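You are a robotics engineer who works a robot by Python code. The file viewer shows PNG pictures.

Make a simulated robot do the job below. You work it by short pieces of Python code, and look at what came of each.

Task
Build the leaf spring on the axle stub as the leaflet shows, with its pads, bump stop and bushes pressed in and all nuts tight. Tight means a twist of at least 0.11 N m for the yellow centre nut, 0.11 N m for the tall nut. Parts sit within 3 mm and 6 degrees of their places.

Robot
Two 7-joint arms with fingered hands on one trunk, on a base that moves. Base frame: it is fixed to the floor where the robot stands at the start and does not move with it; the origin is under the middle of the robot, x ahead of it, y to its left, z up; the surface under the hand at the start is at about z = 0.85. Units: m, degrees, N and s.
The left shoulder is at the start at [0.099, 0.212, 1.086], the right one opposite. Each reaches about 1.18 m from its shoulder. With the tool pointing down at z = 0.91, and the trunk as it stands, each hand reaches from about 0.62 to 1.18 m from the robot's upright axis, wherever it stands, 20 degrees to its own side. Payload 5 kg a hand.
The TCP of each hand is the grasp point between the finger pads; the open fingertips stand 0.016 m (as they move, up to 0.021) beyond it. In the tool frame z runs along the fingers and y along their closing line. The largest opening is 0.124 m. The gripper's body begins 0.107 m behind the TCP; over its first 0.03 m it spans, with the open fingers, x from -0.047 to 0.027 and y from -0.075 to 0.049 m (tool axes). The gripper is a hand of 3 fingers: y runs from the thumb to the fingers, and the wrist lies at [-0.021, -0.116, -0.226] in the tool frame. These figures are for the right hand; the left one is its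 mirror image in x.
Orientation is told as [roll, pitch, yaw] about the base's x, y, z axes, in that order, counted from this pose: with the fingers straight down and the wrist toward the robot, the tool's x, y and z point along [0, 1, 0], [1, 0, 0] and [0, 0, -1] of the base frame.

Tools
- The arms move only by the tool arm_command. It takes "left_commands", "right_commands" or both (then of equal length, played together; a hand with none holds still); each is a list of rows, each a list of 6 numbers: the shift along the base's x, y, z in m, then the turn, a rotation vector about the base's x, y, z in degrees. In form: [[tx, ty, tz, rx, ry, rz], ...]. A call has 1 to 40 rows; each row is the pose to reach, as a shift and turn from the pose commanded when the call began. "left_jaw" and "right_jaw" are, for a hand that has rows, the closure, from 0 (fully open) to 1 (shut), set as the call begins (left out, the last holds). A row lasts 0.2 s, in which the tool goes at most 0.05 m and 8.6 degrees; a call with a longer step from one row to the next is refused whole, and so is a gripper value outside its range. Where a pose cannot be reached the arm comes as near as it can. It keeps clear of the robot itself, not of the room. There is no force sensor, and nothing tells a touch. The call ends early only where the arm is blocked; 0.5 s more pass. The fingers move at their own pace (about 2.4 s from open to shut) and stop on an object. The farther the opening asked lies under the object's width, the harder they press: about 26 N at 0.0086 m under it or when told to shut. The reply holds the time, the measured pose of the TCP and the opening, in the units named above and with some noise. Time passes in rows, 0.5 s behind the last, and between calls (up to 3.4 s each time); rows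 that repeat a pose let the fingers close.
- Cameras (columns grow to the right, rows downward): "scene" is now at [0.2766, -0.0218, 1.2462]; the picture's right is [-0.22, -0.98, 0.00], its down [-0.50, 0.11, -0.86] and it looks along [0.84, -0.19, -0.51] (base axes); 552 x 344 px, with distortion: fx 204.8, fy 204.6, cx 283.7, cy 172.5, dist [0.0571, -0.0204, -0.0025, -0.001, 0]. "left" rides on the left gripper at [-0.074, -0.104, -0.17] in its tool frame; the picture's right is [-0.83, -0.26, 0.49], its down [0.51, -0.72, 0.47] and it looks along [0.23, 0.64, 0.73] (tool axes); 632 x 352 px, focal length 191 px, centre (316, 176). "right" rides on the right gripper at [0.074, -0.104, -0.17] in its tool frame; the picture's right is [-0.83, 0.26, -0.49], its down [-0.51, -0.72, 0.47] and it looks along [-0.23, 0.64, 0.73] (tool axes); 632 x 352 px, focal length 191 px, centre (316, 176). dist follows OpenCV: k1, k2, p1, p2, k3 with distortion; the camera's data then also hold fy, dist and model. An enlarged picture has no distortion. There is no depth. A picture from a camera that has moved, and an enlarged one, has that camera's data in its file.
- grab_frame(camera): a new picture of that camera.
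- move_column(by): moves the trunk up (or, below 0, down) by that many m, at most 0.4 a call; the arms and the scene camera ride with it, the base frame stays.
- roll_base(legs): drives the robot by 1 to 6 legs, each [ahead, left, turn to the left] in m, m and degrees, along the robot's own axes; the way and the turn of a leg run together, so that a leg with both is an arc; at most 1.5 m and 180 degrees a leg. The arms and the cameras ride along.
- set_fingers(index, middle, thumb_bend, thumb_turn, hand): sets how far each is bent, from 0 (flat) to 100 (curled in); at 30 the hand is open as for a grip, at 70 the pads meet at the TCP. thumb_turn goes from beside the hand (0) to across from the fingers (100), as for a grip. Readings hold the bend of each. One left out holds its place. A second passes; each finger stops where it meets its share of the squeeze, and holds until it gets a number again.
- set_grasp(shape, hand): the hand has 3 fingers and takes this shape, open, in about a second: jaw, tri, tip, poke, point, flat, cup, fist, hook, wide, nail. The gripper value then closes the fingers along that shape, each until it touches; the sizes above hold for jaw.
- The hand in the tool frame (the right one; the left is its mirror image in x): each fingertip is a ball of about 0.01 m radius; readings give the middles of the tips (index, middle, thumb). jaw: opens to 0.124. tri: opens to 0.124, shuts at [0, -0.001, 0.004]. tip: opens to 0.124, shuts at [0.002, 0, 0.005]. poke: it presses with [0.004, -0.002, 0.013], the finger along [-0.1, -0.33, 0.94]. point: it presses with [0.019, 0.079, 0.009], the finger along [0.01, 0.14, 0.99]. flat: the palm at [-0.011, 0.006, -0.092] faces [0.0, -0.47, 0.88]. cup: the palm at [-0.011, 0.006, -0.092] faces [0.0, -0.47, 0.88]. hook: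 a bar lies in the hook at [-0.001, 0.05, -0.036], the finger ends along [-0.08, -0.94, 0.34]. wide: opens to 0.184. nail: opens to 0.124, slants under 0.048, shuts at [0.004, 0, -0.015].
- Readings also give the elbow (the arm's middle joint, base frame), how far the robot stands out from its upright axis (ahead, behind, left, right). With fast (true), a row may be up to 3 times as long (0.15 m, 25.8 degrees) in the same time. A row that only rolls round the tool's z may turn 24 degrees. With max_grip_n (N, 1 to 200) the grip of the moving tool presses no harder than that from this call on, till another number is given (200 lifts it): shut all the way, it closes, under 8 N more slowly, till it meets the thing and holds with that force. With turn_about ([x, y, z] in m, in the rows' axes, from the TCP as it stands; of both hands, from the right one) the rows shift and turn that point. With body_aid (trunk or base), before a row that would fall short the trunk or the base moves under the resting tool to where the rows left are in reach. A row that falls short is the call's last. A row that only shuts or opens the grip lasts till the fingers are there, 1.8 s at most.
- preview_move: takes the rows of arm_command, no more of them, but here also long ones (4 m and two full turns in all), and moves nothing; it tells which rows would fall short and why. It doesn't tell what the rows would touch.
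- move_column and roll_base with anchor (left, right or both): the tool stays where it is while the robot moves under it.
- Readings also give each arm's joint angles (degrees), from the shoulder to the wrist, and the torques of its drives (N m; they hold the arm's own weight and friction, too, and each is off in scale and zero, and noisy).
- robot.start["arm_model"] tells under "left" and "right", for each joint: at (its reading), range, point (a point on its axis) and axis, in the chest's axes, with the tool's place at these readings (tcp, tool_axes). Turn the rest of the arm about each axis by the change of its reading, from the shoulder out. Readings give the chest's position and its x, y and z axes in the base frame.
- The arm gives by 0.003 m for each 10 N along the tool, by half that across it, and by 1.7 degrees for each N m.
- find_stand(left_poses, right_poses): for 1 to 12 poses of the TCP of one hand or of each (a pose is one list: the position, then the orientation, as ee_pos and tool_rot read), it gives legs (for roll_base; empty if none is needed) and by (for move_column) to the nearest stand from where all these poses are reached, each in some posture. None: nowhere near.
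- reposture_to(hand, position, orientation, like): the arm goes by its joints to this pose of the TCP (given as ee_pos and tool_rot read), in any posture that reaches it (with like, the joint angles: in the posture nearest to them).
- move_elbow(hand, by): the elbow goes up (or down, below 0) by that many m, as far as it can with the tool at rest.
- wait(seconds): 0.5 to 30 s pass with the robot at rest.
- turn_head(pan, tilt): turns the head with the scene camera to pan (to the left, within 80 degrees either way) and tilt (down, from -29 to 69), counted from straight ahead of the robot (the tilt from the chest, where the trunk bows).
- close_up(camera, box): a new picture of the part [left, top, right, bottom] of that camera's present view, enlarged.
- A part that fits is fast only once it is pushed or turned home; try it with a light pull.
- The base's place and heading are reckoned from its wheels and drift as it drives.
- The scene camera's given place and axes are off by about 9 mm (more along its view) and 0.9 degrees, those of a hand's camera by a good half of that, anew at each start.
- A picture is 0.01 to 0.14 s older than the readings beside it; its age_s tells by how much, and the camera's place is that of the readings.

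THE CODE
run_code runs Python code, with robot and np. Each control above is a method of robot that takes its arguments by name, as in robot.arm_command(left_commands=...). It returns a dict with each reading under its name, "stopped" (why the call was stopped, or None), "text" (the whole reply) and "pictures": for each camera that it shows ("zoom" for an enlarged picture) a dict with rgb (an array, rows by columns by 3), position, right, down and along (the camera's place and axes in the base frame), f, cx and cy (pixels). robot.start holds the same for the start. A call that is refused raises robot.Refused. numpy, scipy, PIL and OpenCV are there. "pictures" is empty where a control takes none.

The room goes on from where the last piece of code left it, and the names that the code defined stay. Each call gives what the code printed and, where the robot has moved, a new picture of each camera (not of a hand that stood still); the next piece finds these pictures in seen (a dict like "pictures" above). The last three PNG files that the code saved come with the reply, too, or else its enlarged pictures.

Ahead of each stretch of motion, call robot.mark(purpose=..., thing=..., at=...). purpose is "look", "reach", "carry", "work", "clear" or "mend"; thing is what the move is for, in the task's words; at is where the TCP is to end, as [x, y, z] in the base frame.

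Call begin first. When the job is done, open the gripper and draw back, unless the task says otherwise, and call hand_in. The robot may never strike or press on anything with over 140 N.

Request:
begin()

```text
The code runs in /workdir/runs/start0.
clock: 0.0
left_ee_pos: [0.7656, 0.0259, 1.1503]
left_tool_rot: [-0.1, 0.0, 0.0]
left_gripper_width: 0.1235
left_shape: jaw
left_bend: [30.0, 30.0, 30.0, 97.0]
left_fingertips: [[-0.0088, 0.0717, 0.0042], [0.0171, 0.0726, 0.0057], [-0.0004, -0.0718, 0.0024]]
left_joint angles: [123.7, 22.7, -48.9, 100.6, 55.2, -115.2, 56.4]
left_joint torques: [41.82, -0.08, 12.34, 0.31, -0.78, 0.88, 0.11]
left_elbow: [0.5511, 0.3734, 1.0903]
right_ee_pos: [0.613, -0.5619, 1.1489]
right_tool_rot: [0.1, -0.1, 0.0]
right_gripper_width: 0.1236
right_shape: jaw
right_bend: [30.0, 30.0, 30.0, 97.0]
right_fingertips: [[0.0091, 0.0708, 0.0046], [-0.0161, 0.0717, 0.0051], [0.0002, -0.0716, 0.0021]]
right_joint angles: [41.0, 96.3, 26.7, 105.1, 93.7, -83.2, 18.0]
right_joint torques: [14.55, 36.66, 15.08, -3.89, -0.17, 1.15, 0.13]
right_elbow: [0.1264, -0.6863, 1.1557]
trunk travel left (down, up): [-0.275, 0.288]
robot x, y, heading: [0.0021, -0.0008, 0.2]
stands out: [0.861, 0.297, 0.462, 0.763]
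chest position: [0.0824, 0.0004, 1.0976]
chest axes: [[0.8074, 0.0, -0.59], [0.0, 1.0, 0.0], [0.59, 0.0, 0.8074]]
head pan, tilt: [-12.5, 30.8]
at 0 s; pictures: scene, right, left
```

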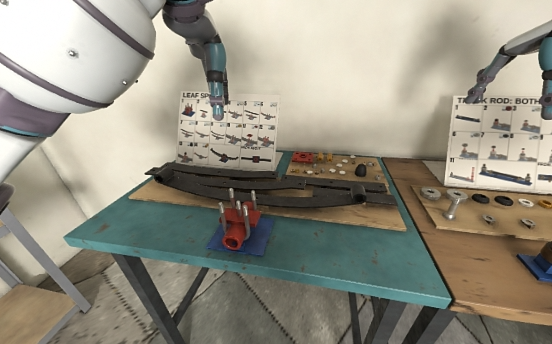

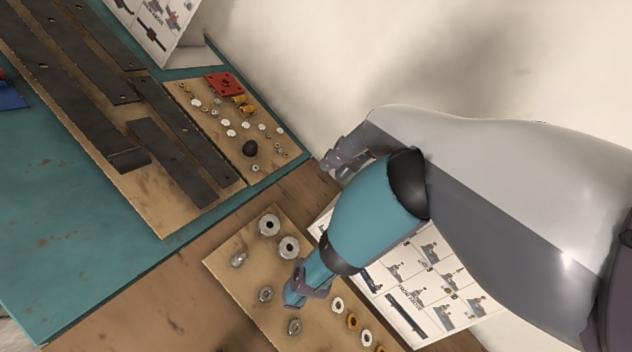

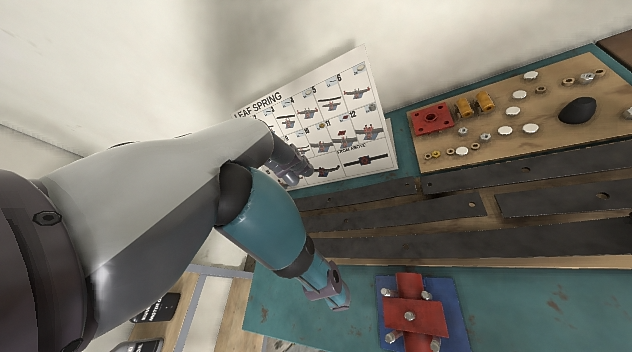

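```python
import numpy as np, cv2
from PIL import Image
print(robot.start.keys())
print(robot.start['arm_model'])
for k,v in robot.start['pictures'].items(): print(k,{a:b for a,b in v.items() if a!='rgb'})
def zoom(cam,box,name=None):
    r=robot.close_up(camera=cam,box=box)
    p=r['pictures']['zoom']
    if name: Image.fromarray(p['rgb']).save(name+'.png')
    return p
z=zoom('scene',[170,85,290,178],'a'); print(z['rgb'].shape,{a:b for a,b in z.items() if a!='rgb'})
z=zoom('left',[230,35,410,200],'b')
z=zoom('left',[395,40,632,190],'c')
```

```text
dict_keys(['stopped', 'text', 'clock', 'left_ee_pos', 'left_tool_rot', 'left_gripper_width', 'left_shape', 'left_bend', 'left_fingertips', 'left_joint angles', 'left_joint torques', 'left_elbow', 'right_ee_pos', 'right_tool_rot', 'right_gripper_width', 'right_shape', 'right_bend', 'right_fingertips', 'right_joint angles', 'right_joint torques', 'right_elbow', 'trunk travel left (down, up)', 'robot x, y, heading', 'stands out', 'chest position', 'chest axes', 'head pan, tilt', 'pictures', 'arm_model'])
{'left': {'at': [123.67, 22.73, -48.86, 100.62, 55.17, -115.17, 56.41], 'range': [[-66.0, 170.0], [-23.0, 147.0], [-147.0, 147.0], [2.0, 144.0], [-164.0, 164.0], [-115.0, 115.0], [-172.0, 172.0]], 'point': [[0.02, 0.1279, 0.0], [0.02, 0.2117, 0.0], [0.1302, 0.2672, 0.0734], [0.3828, 0.3716, 0.2701], [0.3721, 0.2741, 0.378], [0.2934, 0.0477, 0.5589], [0.3461, 0.0477, 0.543]], 'axis': [[0.0, -1.0, 0.0], [-0.5544, 0.0, 0.8322], [-0.7676, -0.3864, -0.5114], [0.6291, -0.6068, -0.4858], [0.2619, 0.7539, -0.6025], [-0.2414, -0.5533, -0.7973], [-0.9571, 0.0, 0.2898]], 'slides': [False, False, False, False, False, False, False], 'tcp': [0.5199, 0.0264, 0.4451], 'tool_axes': [[0.0, 1.0, 0.0], [0.8074, 0.0, 0.59], [0.59, 0.0, -0.8074]]},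 'right': {'at': [41.01, 96.27, 26.7, 105.11, 93.67, -83.22, 17.99], 'range': [[-66.0, 170.0], [-23.0, 147.0], [-147.0, 147.0], [2.0, 144.0], [-164.0, 164.0], [-115.0, 115.0], [-172.0, 172.0]], 'point': [[0.02, -0.128, 0.0], [0.02, -0.2117, 0.0], [0.0097, -0.3544, 0.0118], [-0.0006, -0.6855, 0.0725], [0.0551, -0.6762, 0.207], [0.1712, -0.5842, 0.4682], [0.2239, -0.5842, 0.4523]], 'axis': [[0.0, -1.0, 0.0], [-0.7546, 0.0, -0.6561], [-0.0716, -0.994, 0.0824], [-0.9218, 0.0975, 0.3753], [0.3866, 0.3064, 0.8699], [0.0891, -0.9512, 0.2955], [0.9572, -0.0003, -0.2896]], 'slides': [False, False, False, False, False, False, False], 'tcp': [0.3978, -0.5629, 0.3545], 'tool_axes': [[0.0004, 1.0, 0.0001], [0.8073, -0.0004, 0.5901], [0.5901, -0.0001, -0.8073]]}}
scene {'position': array([ 0.2766, -0.0218,  1.2462]), 'right': array([-0.2156, -0.9765,  0.    ]), 'down': array([-0.4996,  0.1103, -0.8592]), 'along': array([ 0.839 , -0.1852, -0.5117]), 'f': 204.8, 'cx': 283.7, 'cy': 172.5, 'fy': 204.6, 'dist': array([ 0.0571, -0.0204, -0.0025, -0.001 ,  0.    ]), 'model': 'radial', 'age_s': 0.038}
right {'position': array([ 0.5092, -0.4888,  1.3202]), 'right': array([ 0.2622, -0.8294,  0.4934]), 'down': array([-0.7208, -0.5083, -0.4712]), 'along': array([ 0.6416, -0.2322, -0.731 ]), 'f': 191.4, 'cx': 316.0, 'cy': 176.0, 'age_s': 0.02}
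left {'position': array([ 0.6607, -0.0472,  1.3203]), 'right': array([-0.2616, -0.8304, -0.4919]), 'down': array([-0.7222,  0.5065, -0.471 ]), 'along': array([ 0.6403,  0.232 , -0.7323]), 'f': 191.4, 'cx': 316.0, 'cy': 176.0, 'age_s': 0.024}
(347, 552, 3) {'position': array([ 0.2766, -0.0218,  1.2462]), 'right': array([-0.2156, -0.9765,  0.    ]), 'down': array([-0.4996,  0.1103, -0.8592]), 'along': array([ 0.839 , -0.1852, -0.5117]), 'f': 770.9, 'cx': 474.5, 'cy': 325.5, 'age_s': 0.038}
at 0 s; pictures: a.png, b.png, c.png
```

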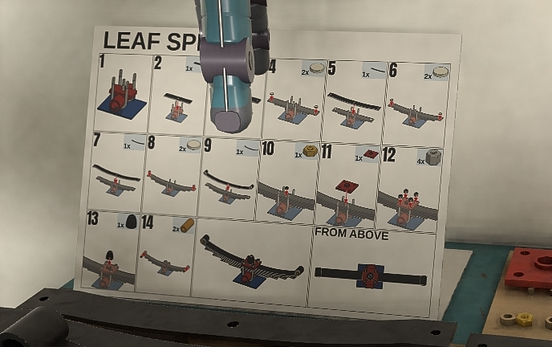

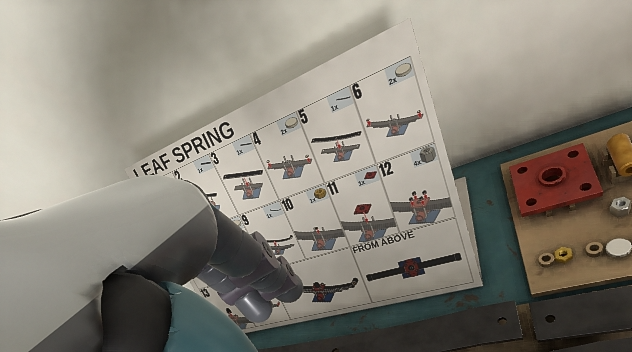

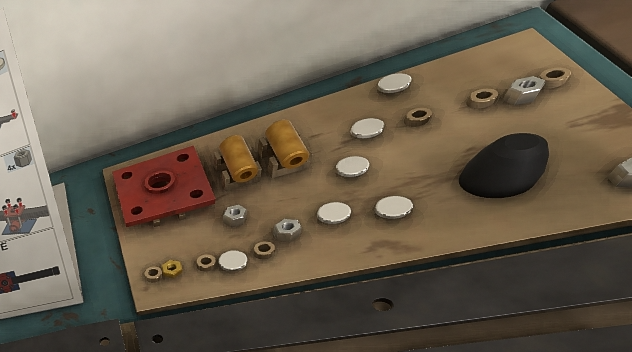

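```python
def zs(cam,box,name,s=2):
    p=zoom(cam,box)
    im=cv2.resize(p['rgb'],None,fx=s,fy=s,interpolation=cv2.INTER_CUBIC)
    Image.fromarray(im).save(name+'.png'); return p
zs('scene',[175,92,230,135],'a')
zs('scene',[225,92,282,135],'b')
zs('scene',[175,125,235,170],'c')
```

```text
at 0 s; pictures: a.png, b.png, c.png
```

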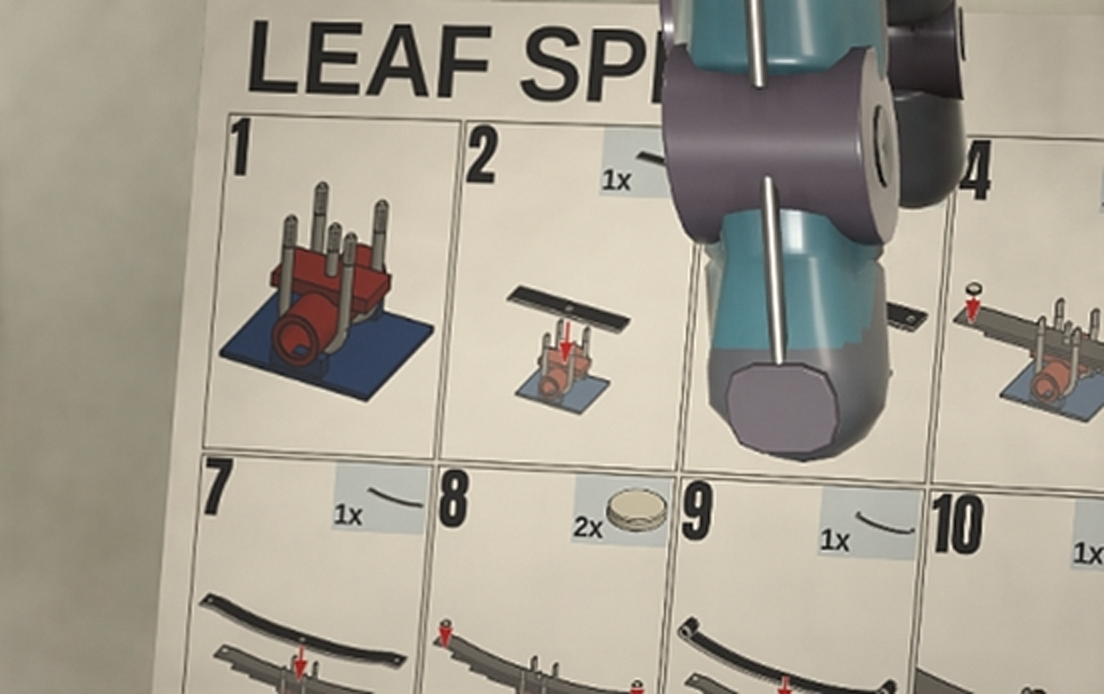

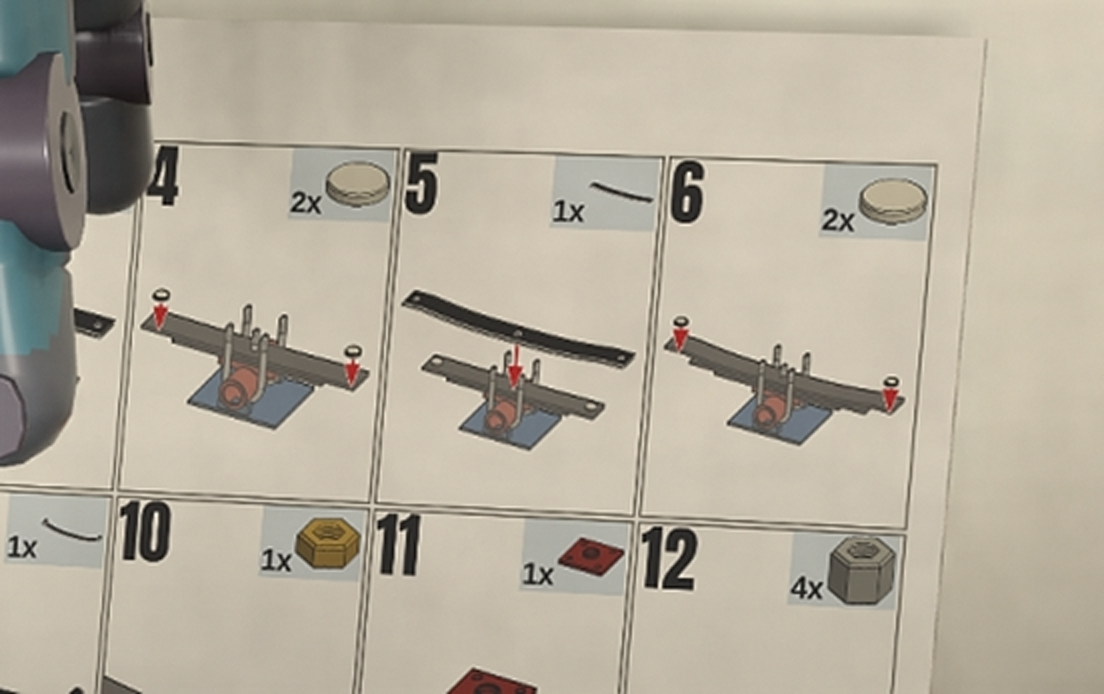

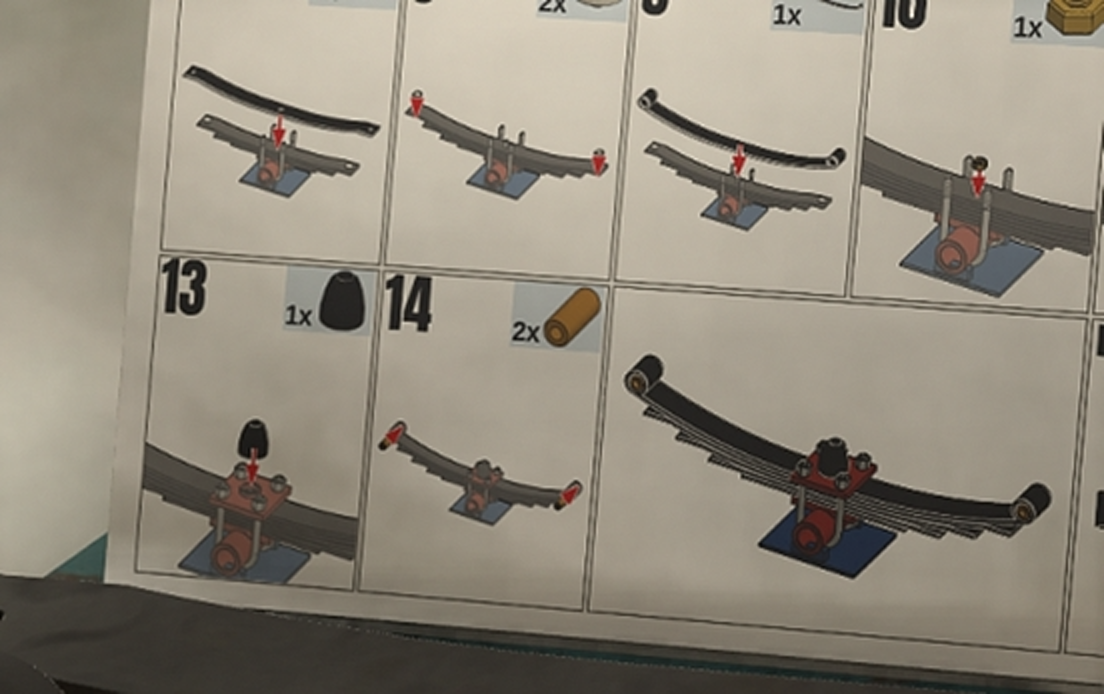

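```python
zs('scene',[225,125,282,170],'a')
zs('left',[290,60,390,120],'b')
zs('left',[295,105,395,185],'c')
```

```text
at 0 s; pictures: a.png, b.png, c.png
```

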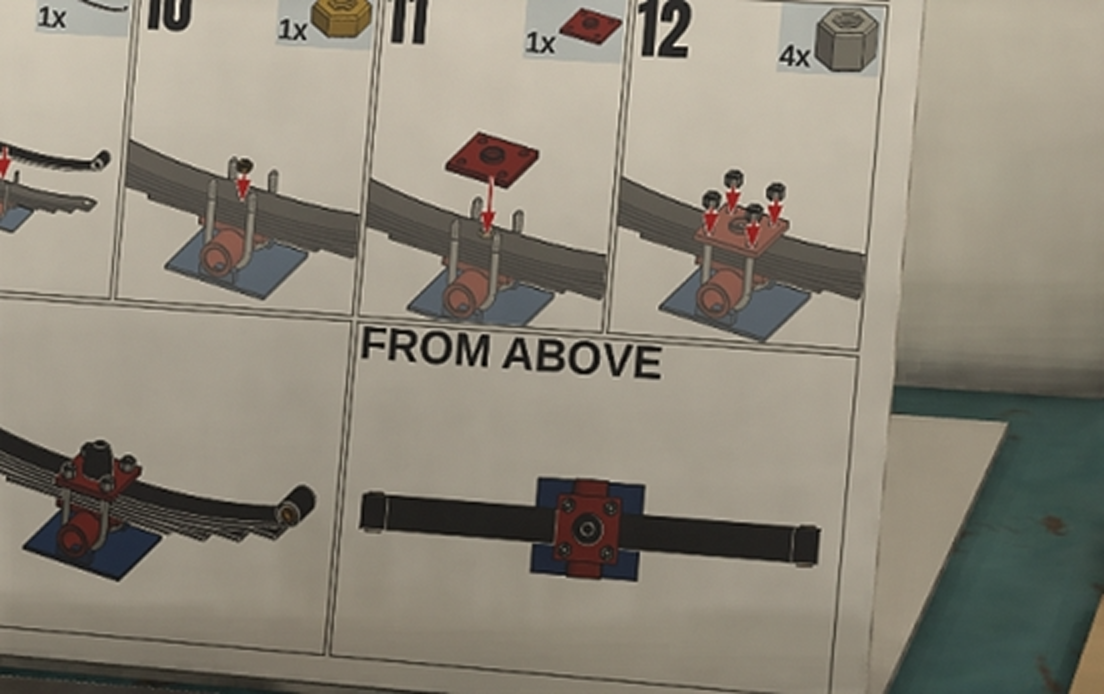

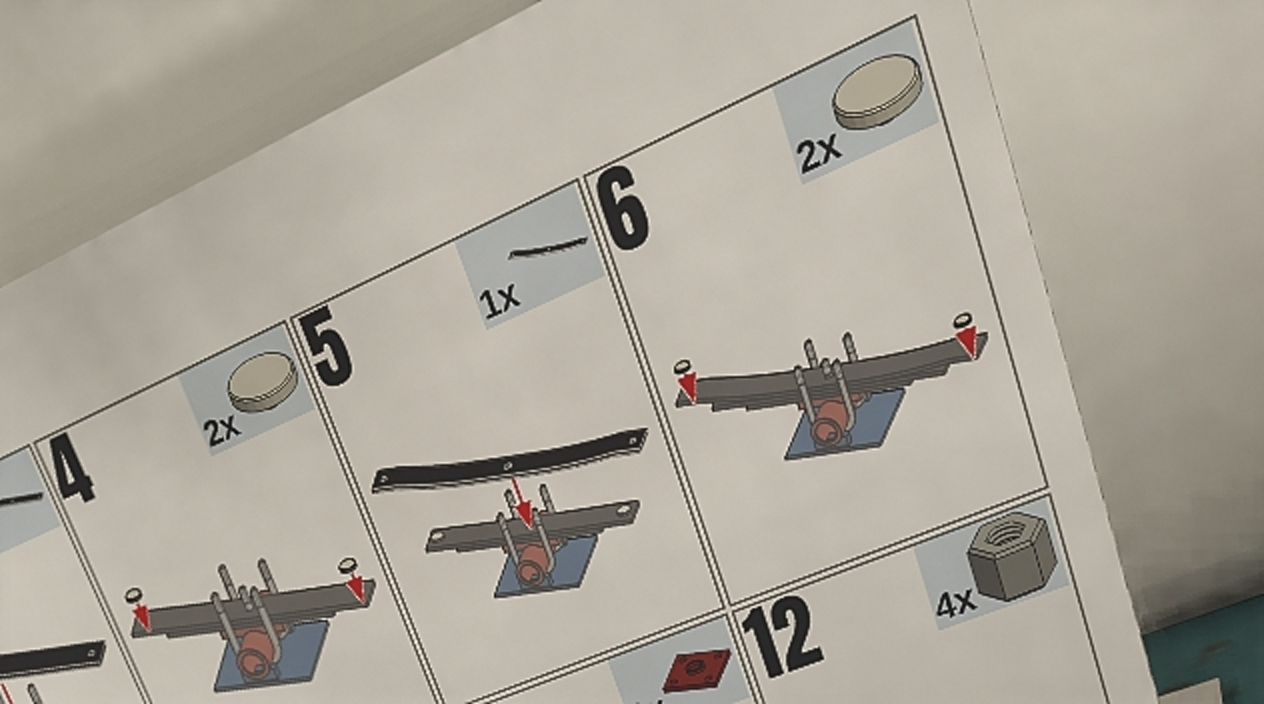

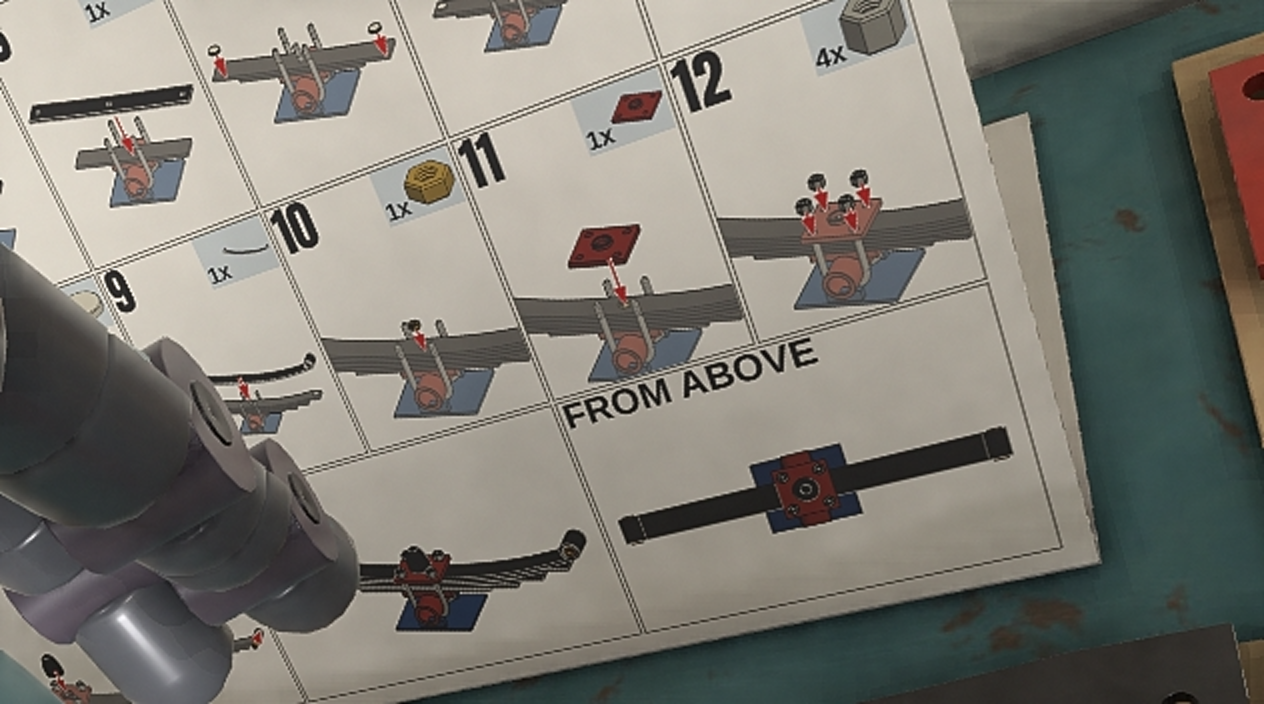

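```python
zs('scene',[120,140,270,235],'a')
zs('scene',[255,140,410,235],'b')
zs('scene',[195,180,285,260],'c')
```

```text
at 0 s; pictures: a.png, b.png, c.png
```

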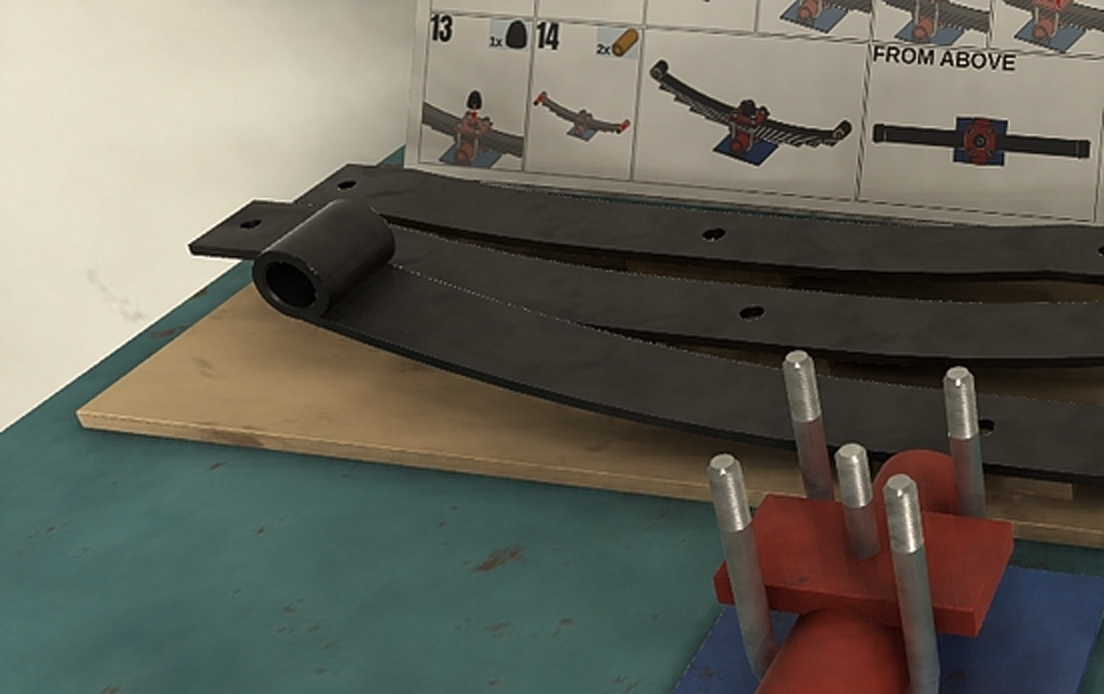

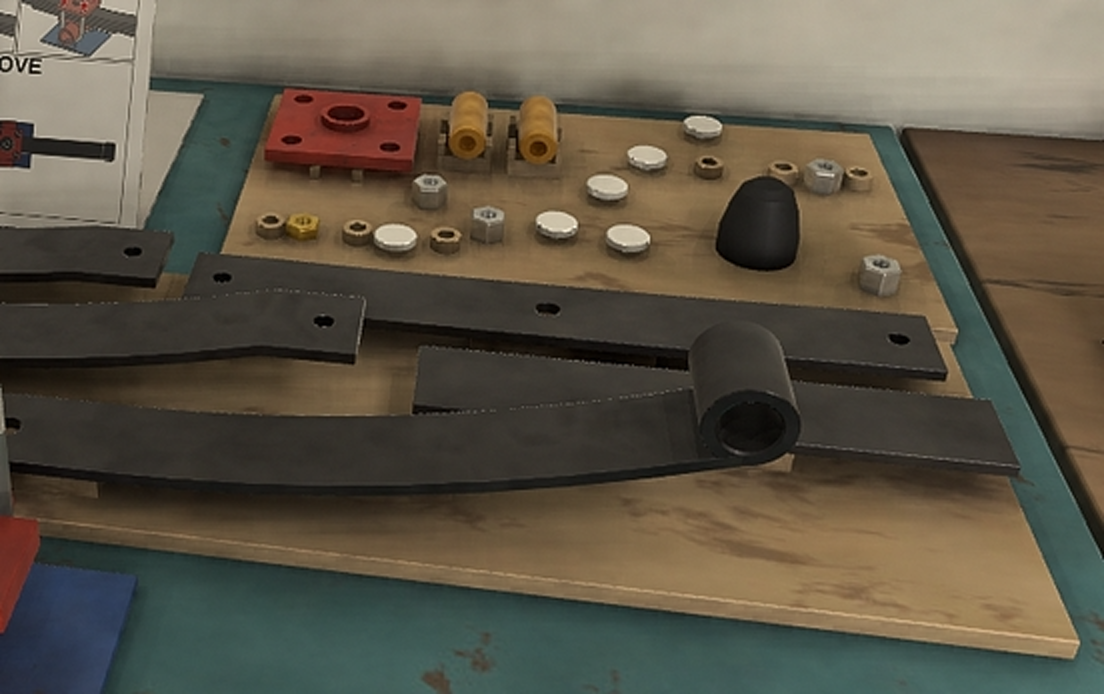

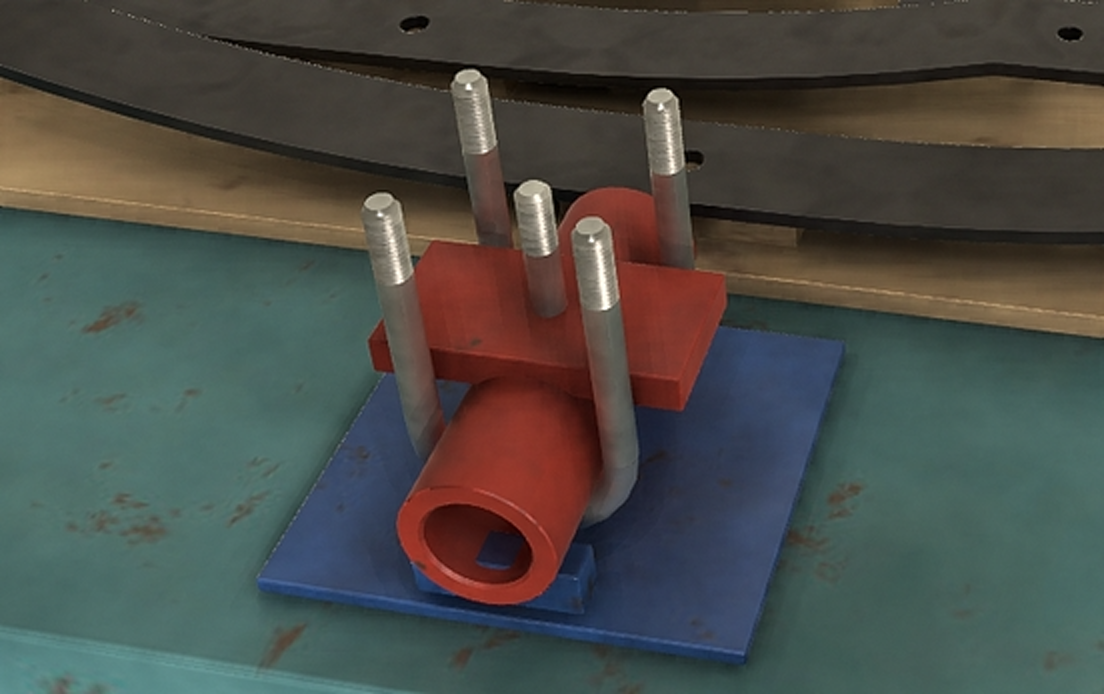

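```python
zs('left',[400,80,520,170],'a')
zs('left',[490,55,632,150],'b')
zs('left',[350,255,480,352],'c')
```

```text
at 0 s; pictures: a.png, b.png, c.png
```

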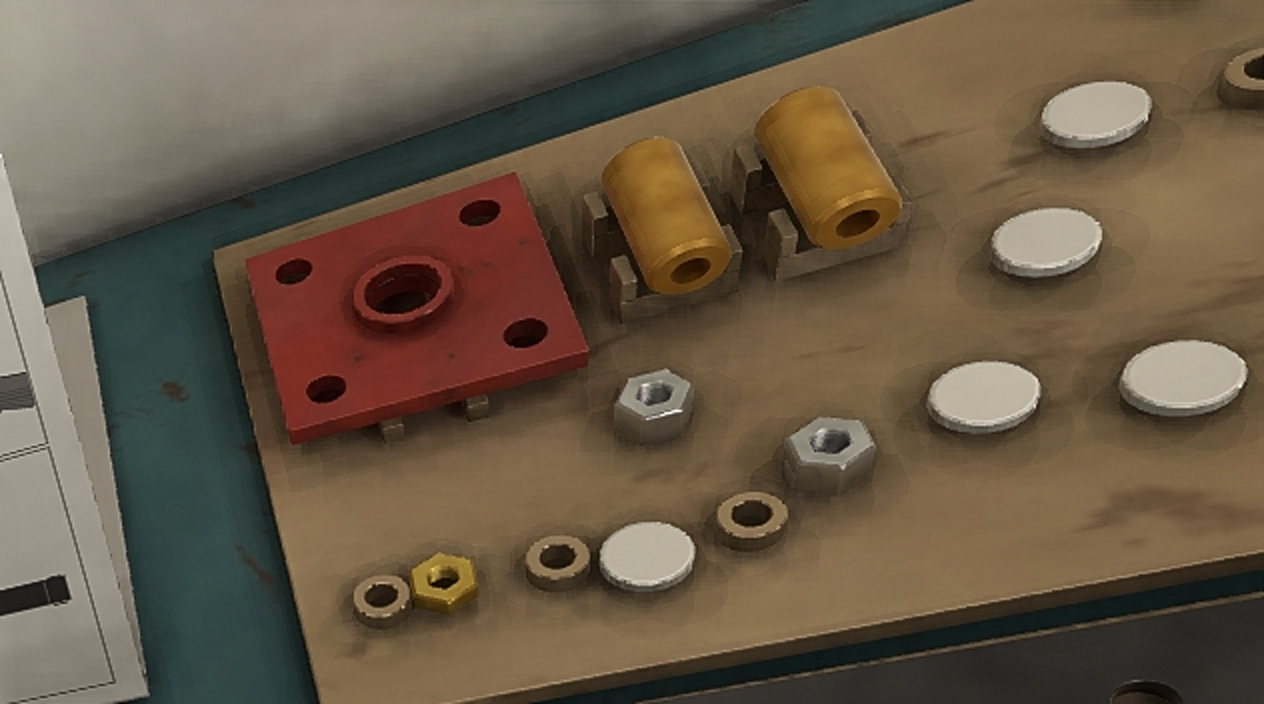

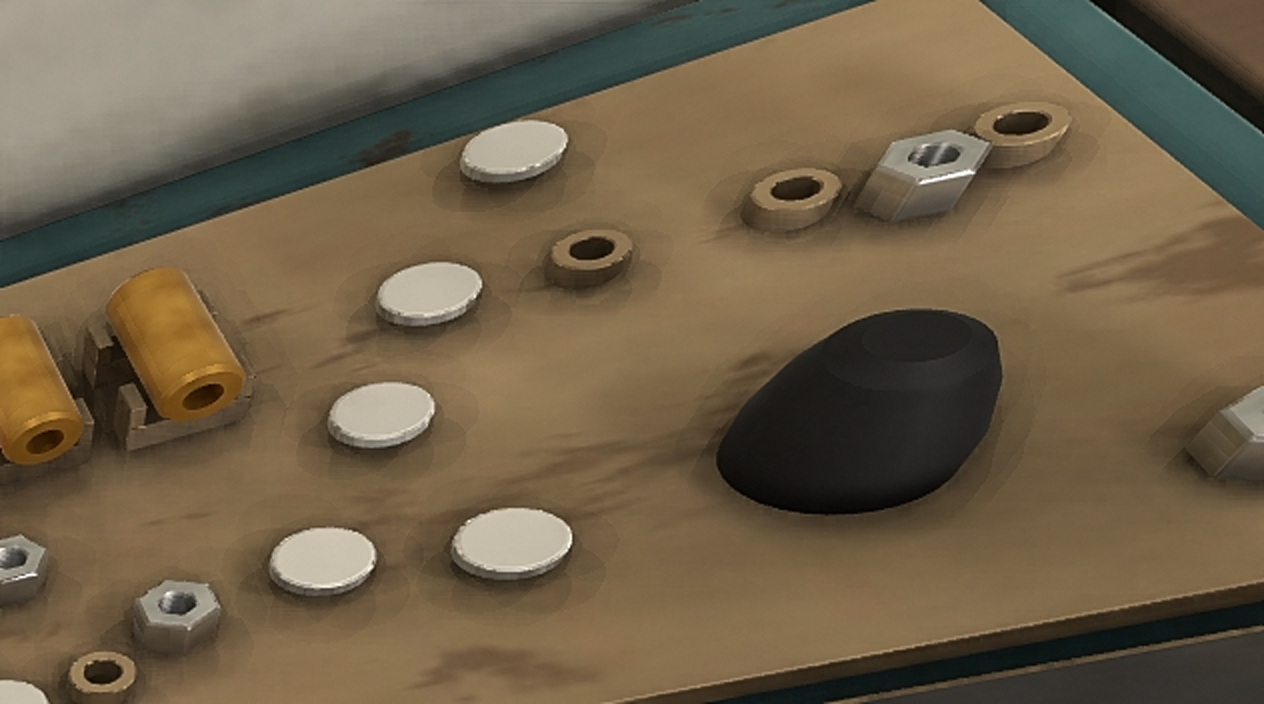

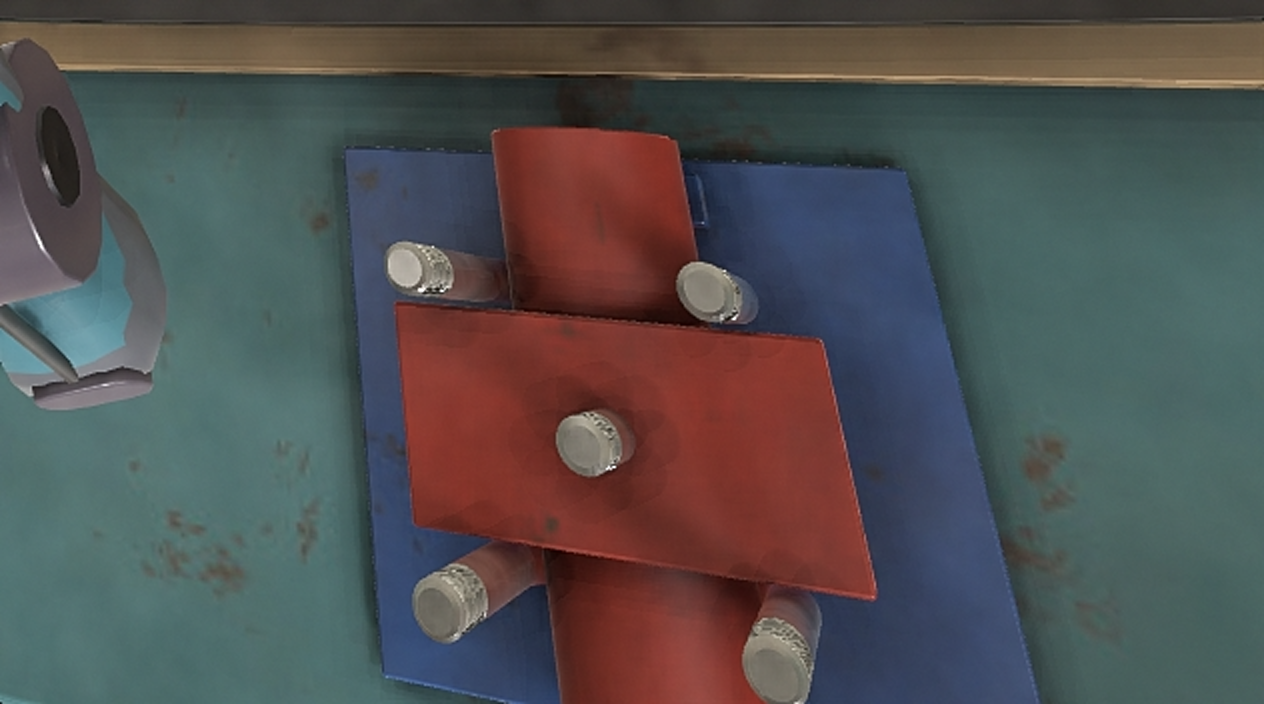

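```python
zs('right',[150,55,320,195],'a')
zs('right',[0,0,260,245],'b')
zs('scene',[280,145,392,195],'c')
```

```text
at 0 s; pictures: a.png, b.png, c.png
```

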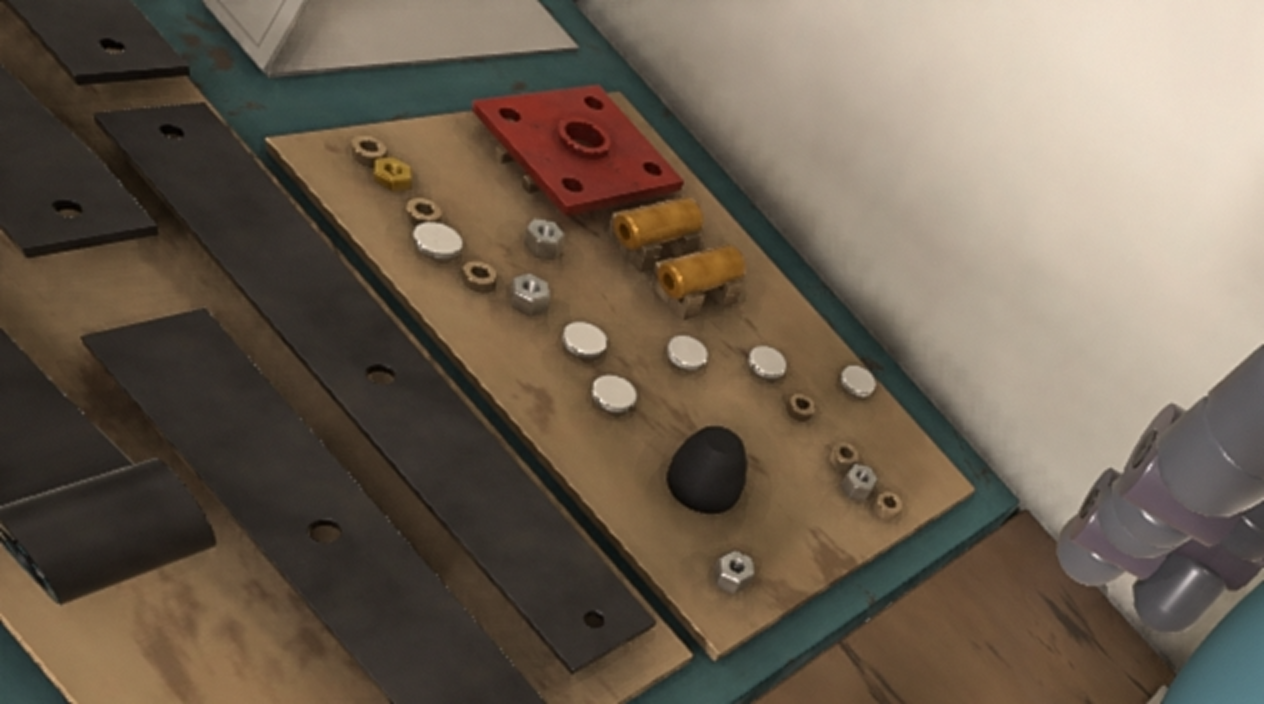

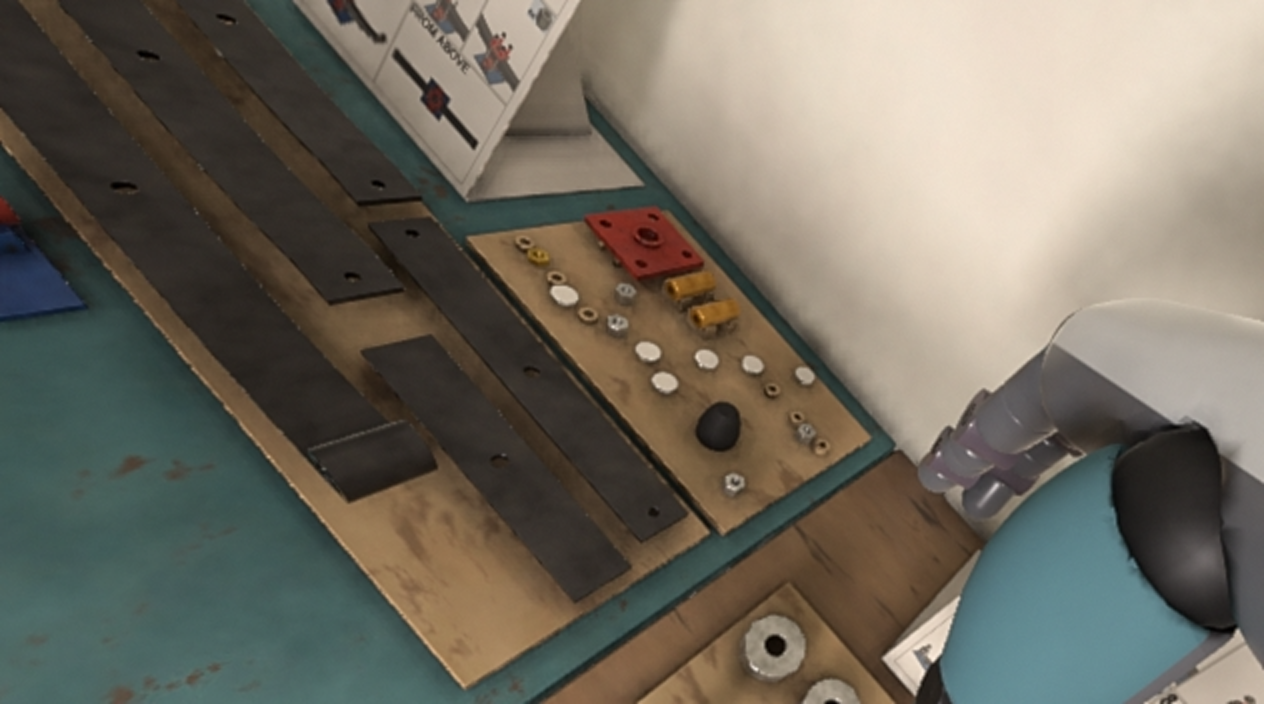

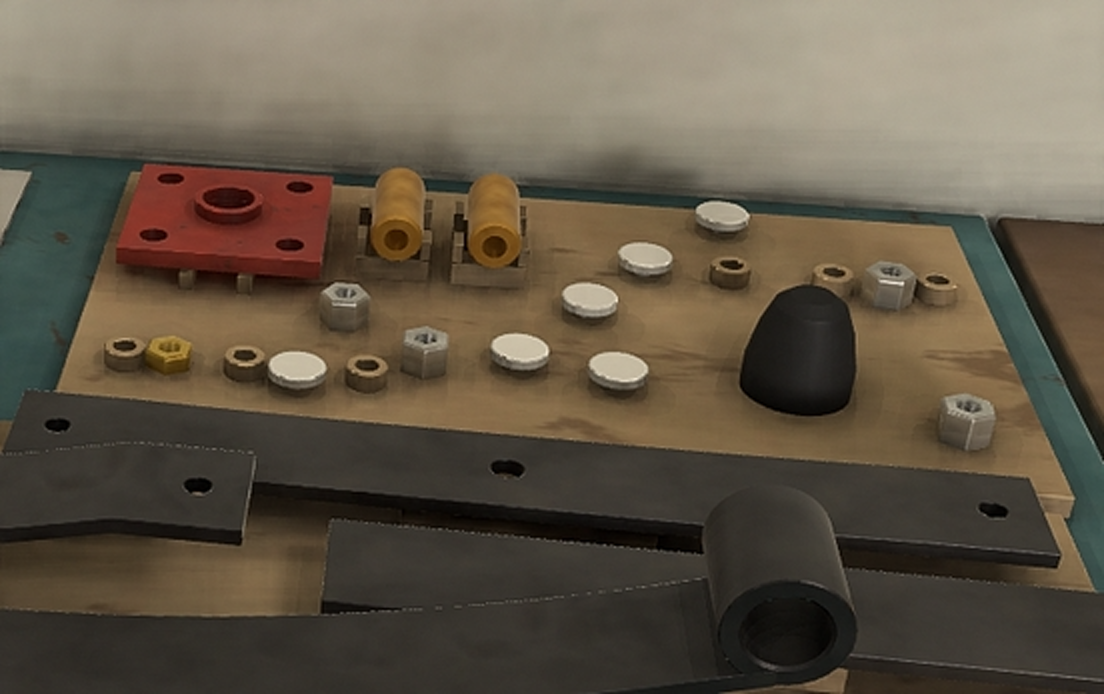

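```python
import pickle, copy
from scipy.spatial.transform import Rotation as Rot
from scipy.optimize import least_squares
np.set_printoptions(precision=4,suppress=True,linewidth=160)
PICS={}
def shot(cam,box,key,save=None,s=2):
    r=robot.close_up(camera=cam,box=box)
    p=r['pictures']['zoom']; p['cam']=cam; p['s']=s
    p['read']={k:v for k,v in r.items() if k not in('pictures','text')}
    PICS[key]=p
    if save:
        Image.fromarray(cv2.resize(p['rgb'],None,fx=s,fy=s,interpolation=cv2.INTER_CUBIC)).save(save+'.png')
    return p
p=shot('scene',[195,180,285,260],'s_stub','a')
print(p['read'].keys()); print({k:v for k,v in p.items() if k not in('rgb','read')})
p=shot('left',[350,255,480,352],'l_stub','b');print({k:v for k,v in p.items() if k not in('rgb','read')})
p=shot('left',[350,255,480,352],'l_stub2');print({k:v for k,v in p.items() if k not in('rgb','read')})
p=shot('right',[0,40,120,130],'r_stub','c');print({k:v for k,v in p.items() if k not in('rgb','read')})
r=robot.grab_frame(camera='left'); print(r['text'])
```

```text
dict_keys(['stopped', '4.36 times; it has an f, cx and cy of its own'])
{'position': array([ 0.2766, -0.0218,  1.2462]), 'right': array([-0.2156, -0.9765,  0.    ]), 'down': array([-0.4996,  0.1103, -0.8592]), 'along': array([ 0.839 , -0.1852, -0.5117]), 'f': 893.4, 'cx': 464.4, 'cy': -33.0, 'age_s': 0.038, 'cam': 'scene', 's': 2}
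{'position': array([ 0.6607, -0.0472,  1.3203]), 'right': array([-0.2616, -0.8304, -0.4919]), 'down': array([-0.7222,  0.5065, -0.471 ]), 'along': array([ 0.6403,  0.232 , -0.7323]), 'f': 694.7, 'cx': -43.3, 'cy': -286.7, 'age_s': 0.024, 'cam': 'left', 's': 2}
{'position': array([ 0.6607, -0.0472,  1.3203]), 'right': array([-0.2616, -0.8304, -0.4919]), 'down': array([-0.7222,  0.5065, -0.471 ]), 'along': array([ 0.6403,  0.232 , -0.7323]), 'f': 694.7, 'cx': -43.3, 'cy': -286.7, 'age_s': 0.024, 'cam': 'left', 's': 2}
{'position': array([ 0.5092, -0.4888,  1.3202]), 'right': array([ 0.2622, -0.8294,  0.4934]), 'down': array([-0.7208, -0.5083, -0.4712]), 'along': array([ 0.6416, -0.2322, -0.731 ]), 'f': 748.8, 'cx': 1235.9, 'cy': 531.9, 'age_s': 0.02, 'cam': 'right', 's': 2}
taken
at 0 s; pictures: a.png, b.png, c.png
```

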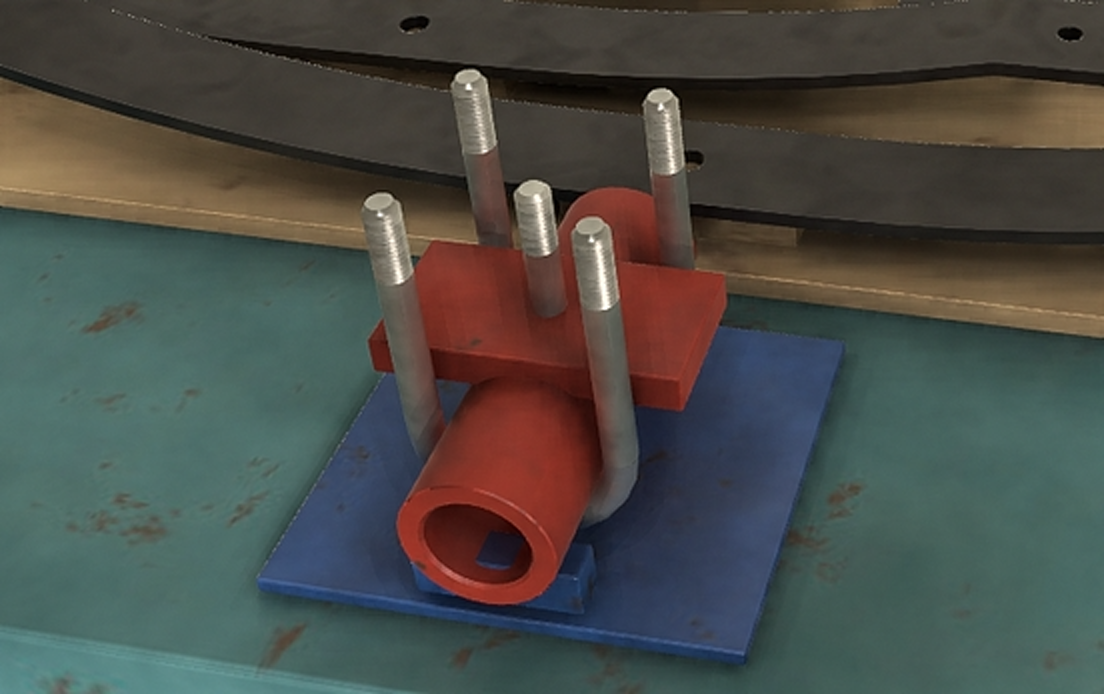

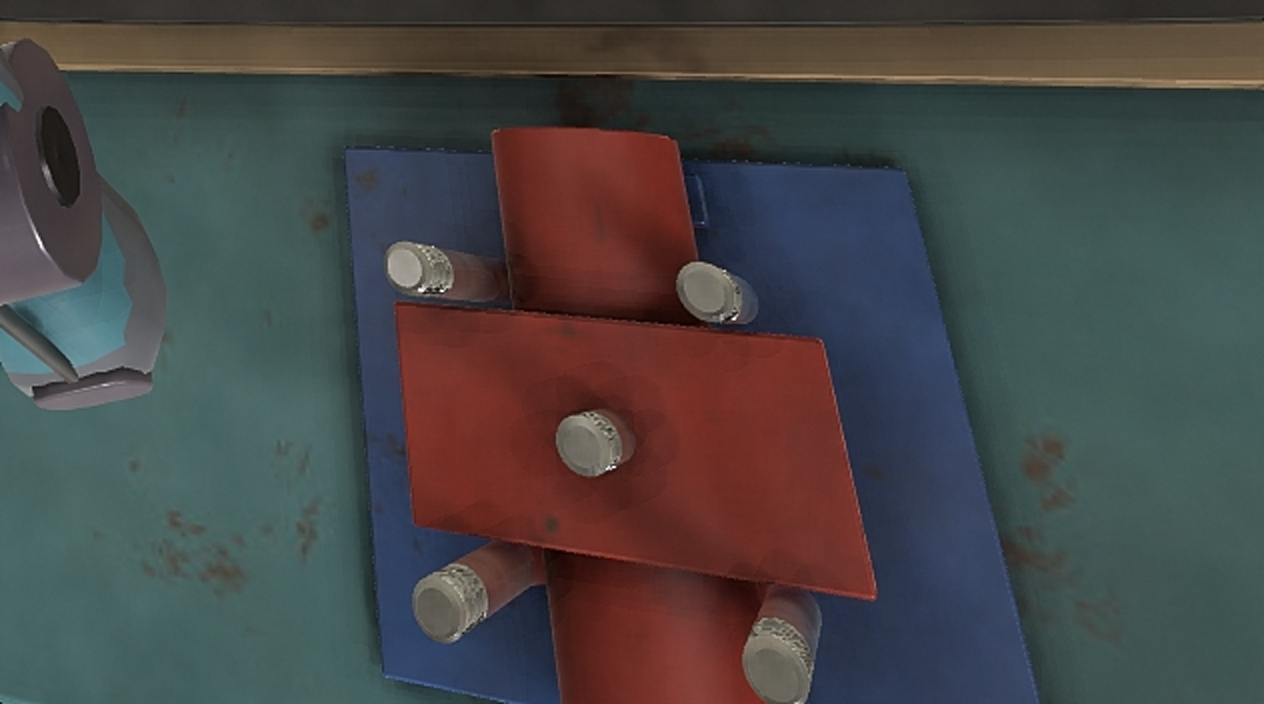

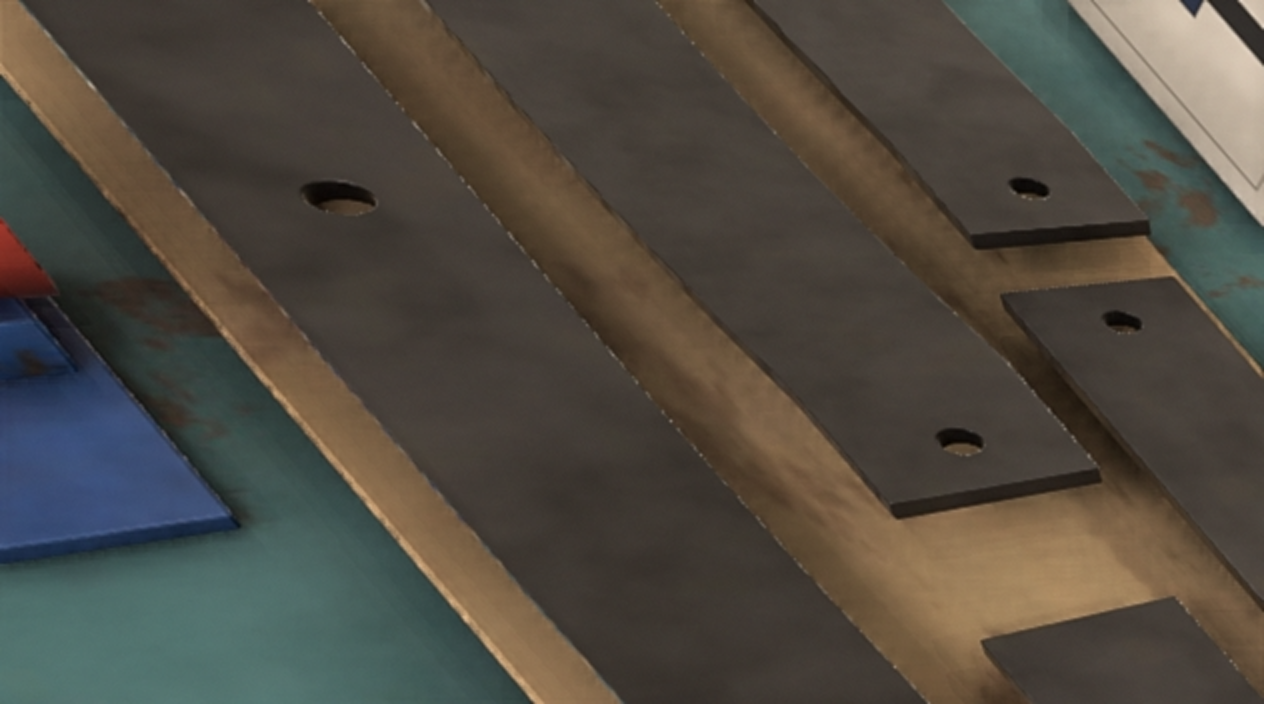

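```python
shot('scene',[280,145,392,195],'s_tray','a')
shot('left',[400,80,520,170],'l_tray1')
shot('left',[490,55,632,150],'l_tray2')
shot('right',[150,55,320,195],'r_tray')
shot('scene',[120,140,270,235],'s_left')
shot('scene',[255,140,410,235],'s_right')
shot('left',[380,150,632,270],'l_leaves','b')
shot('right',[90,100,260,245],'r_leaves','c')
```

```text
at 0 s; pictures: a.png, b.png, c.png
```

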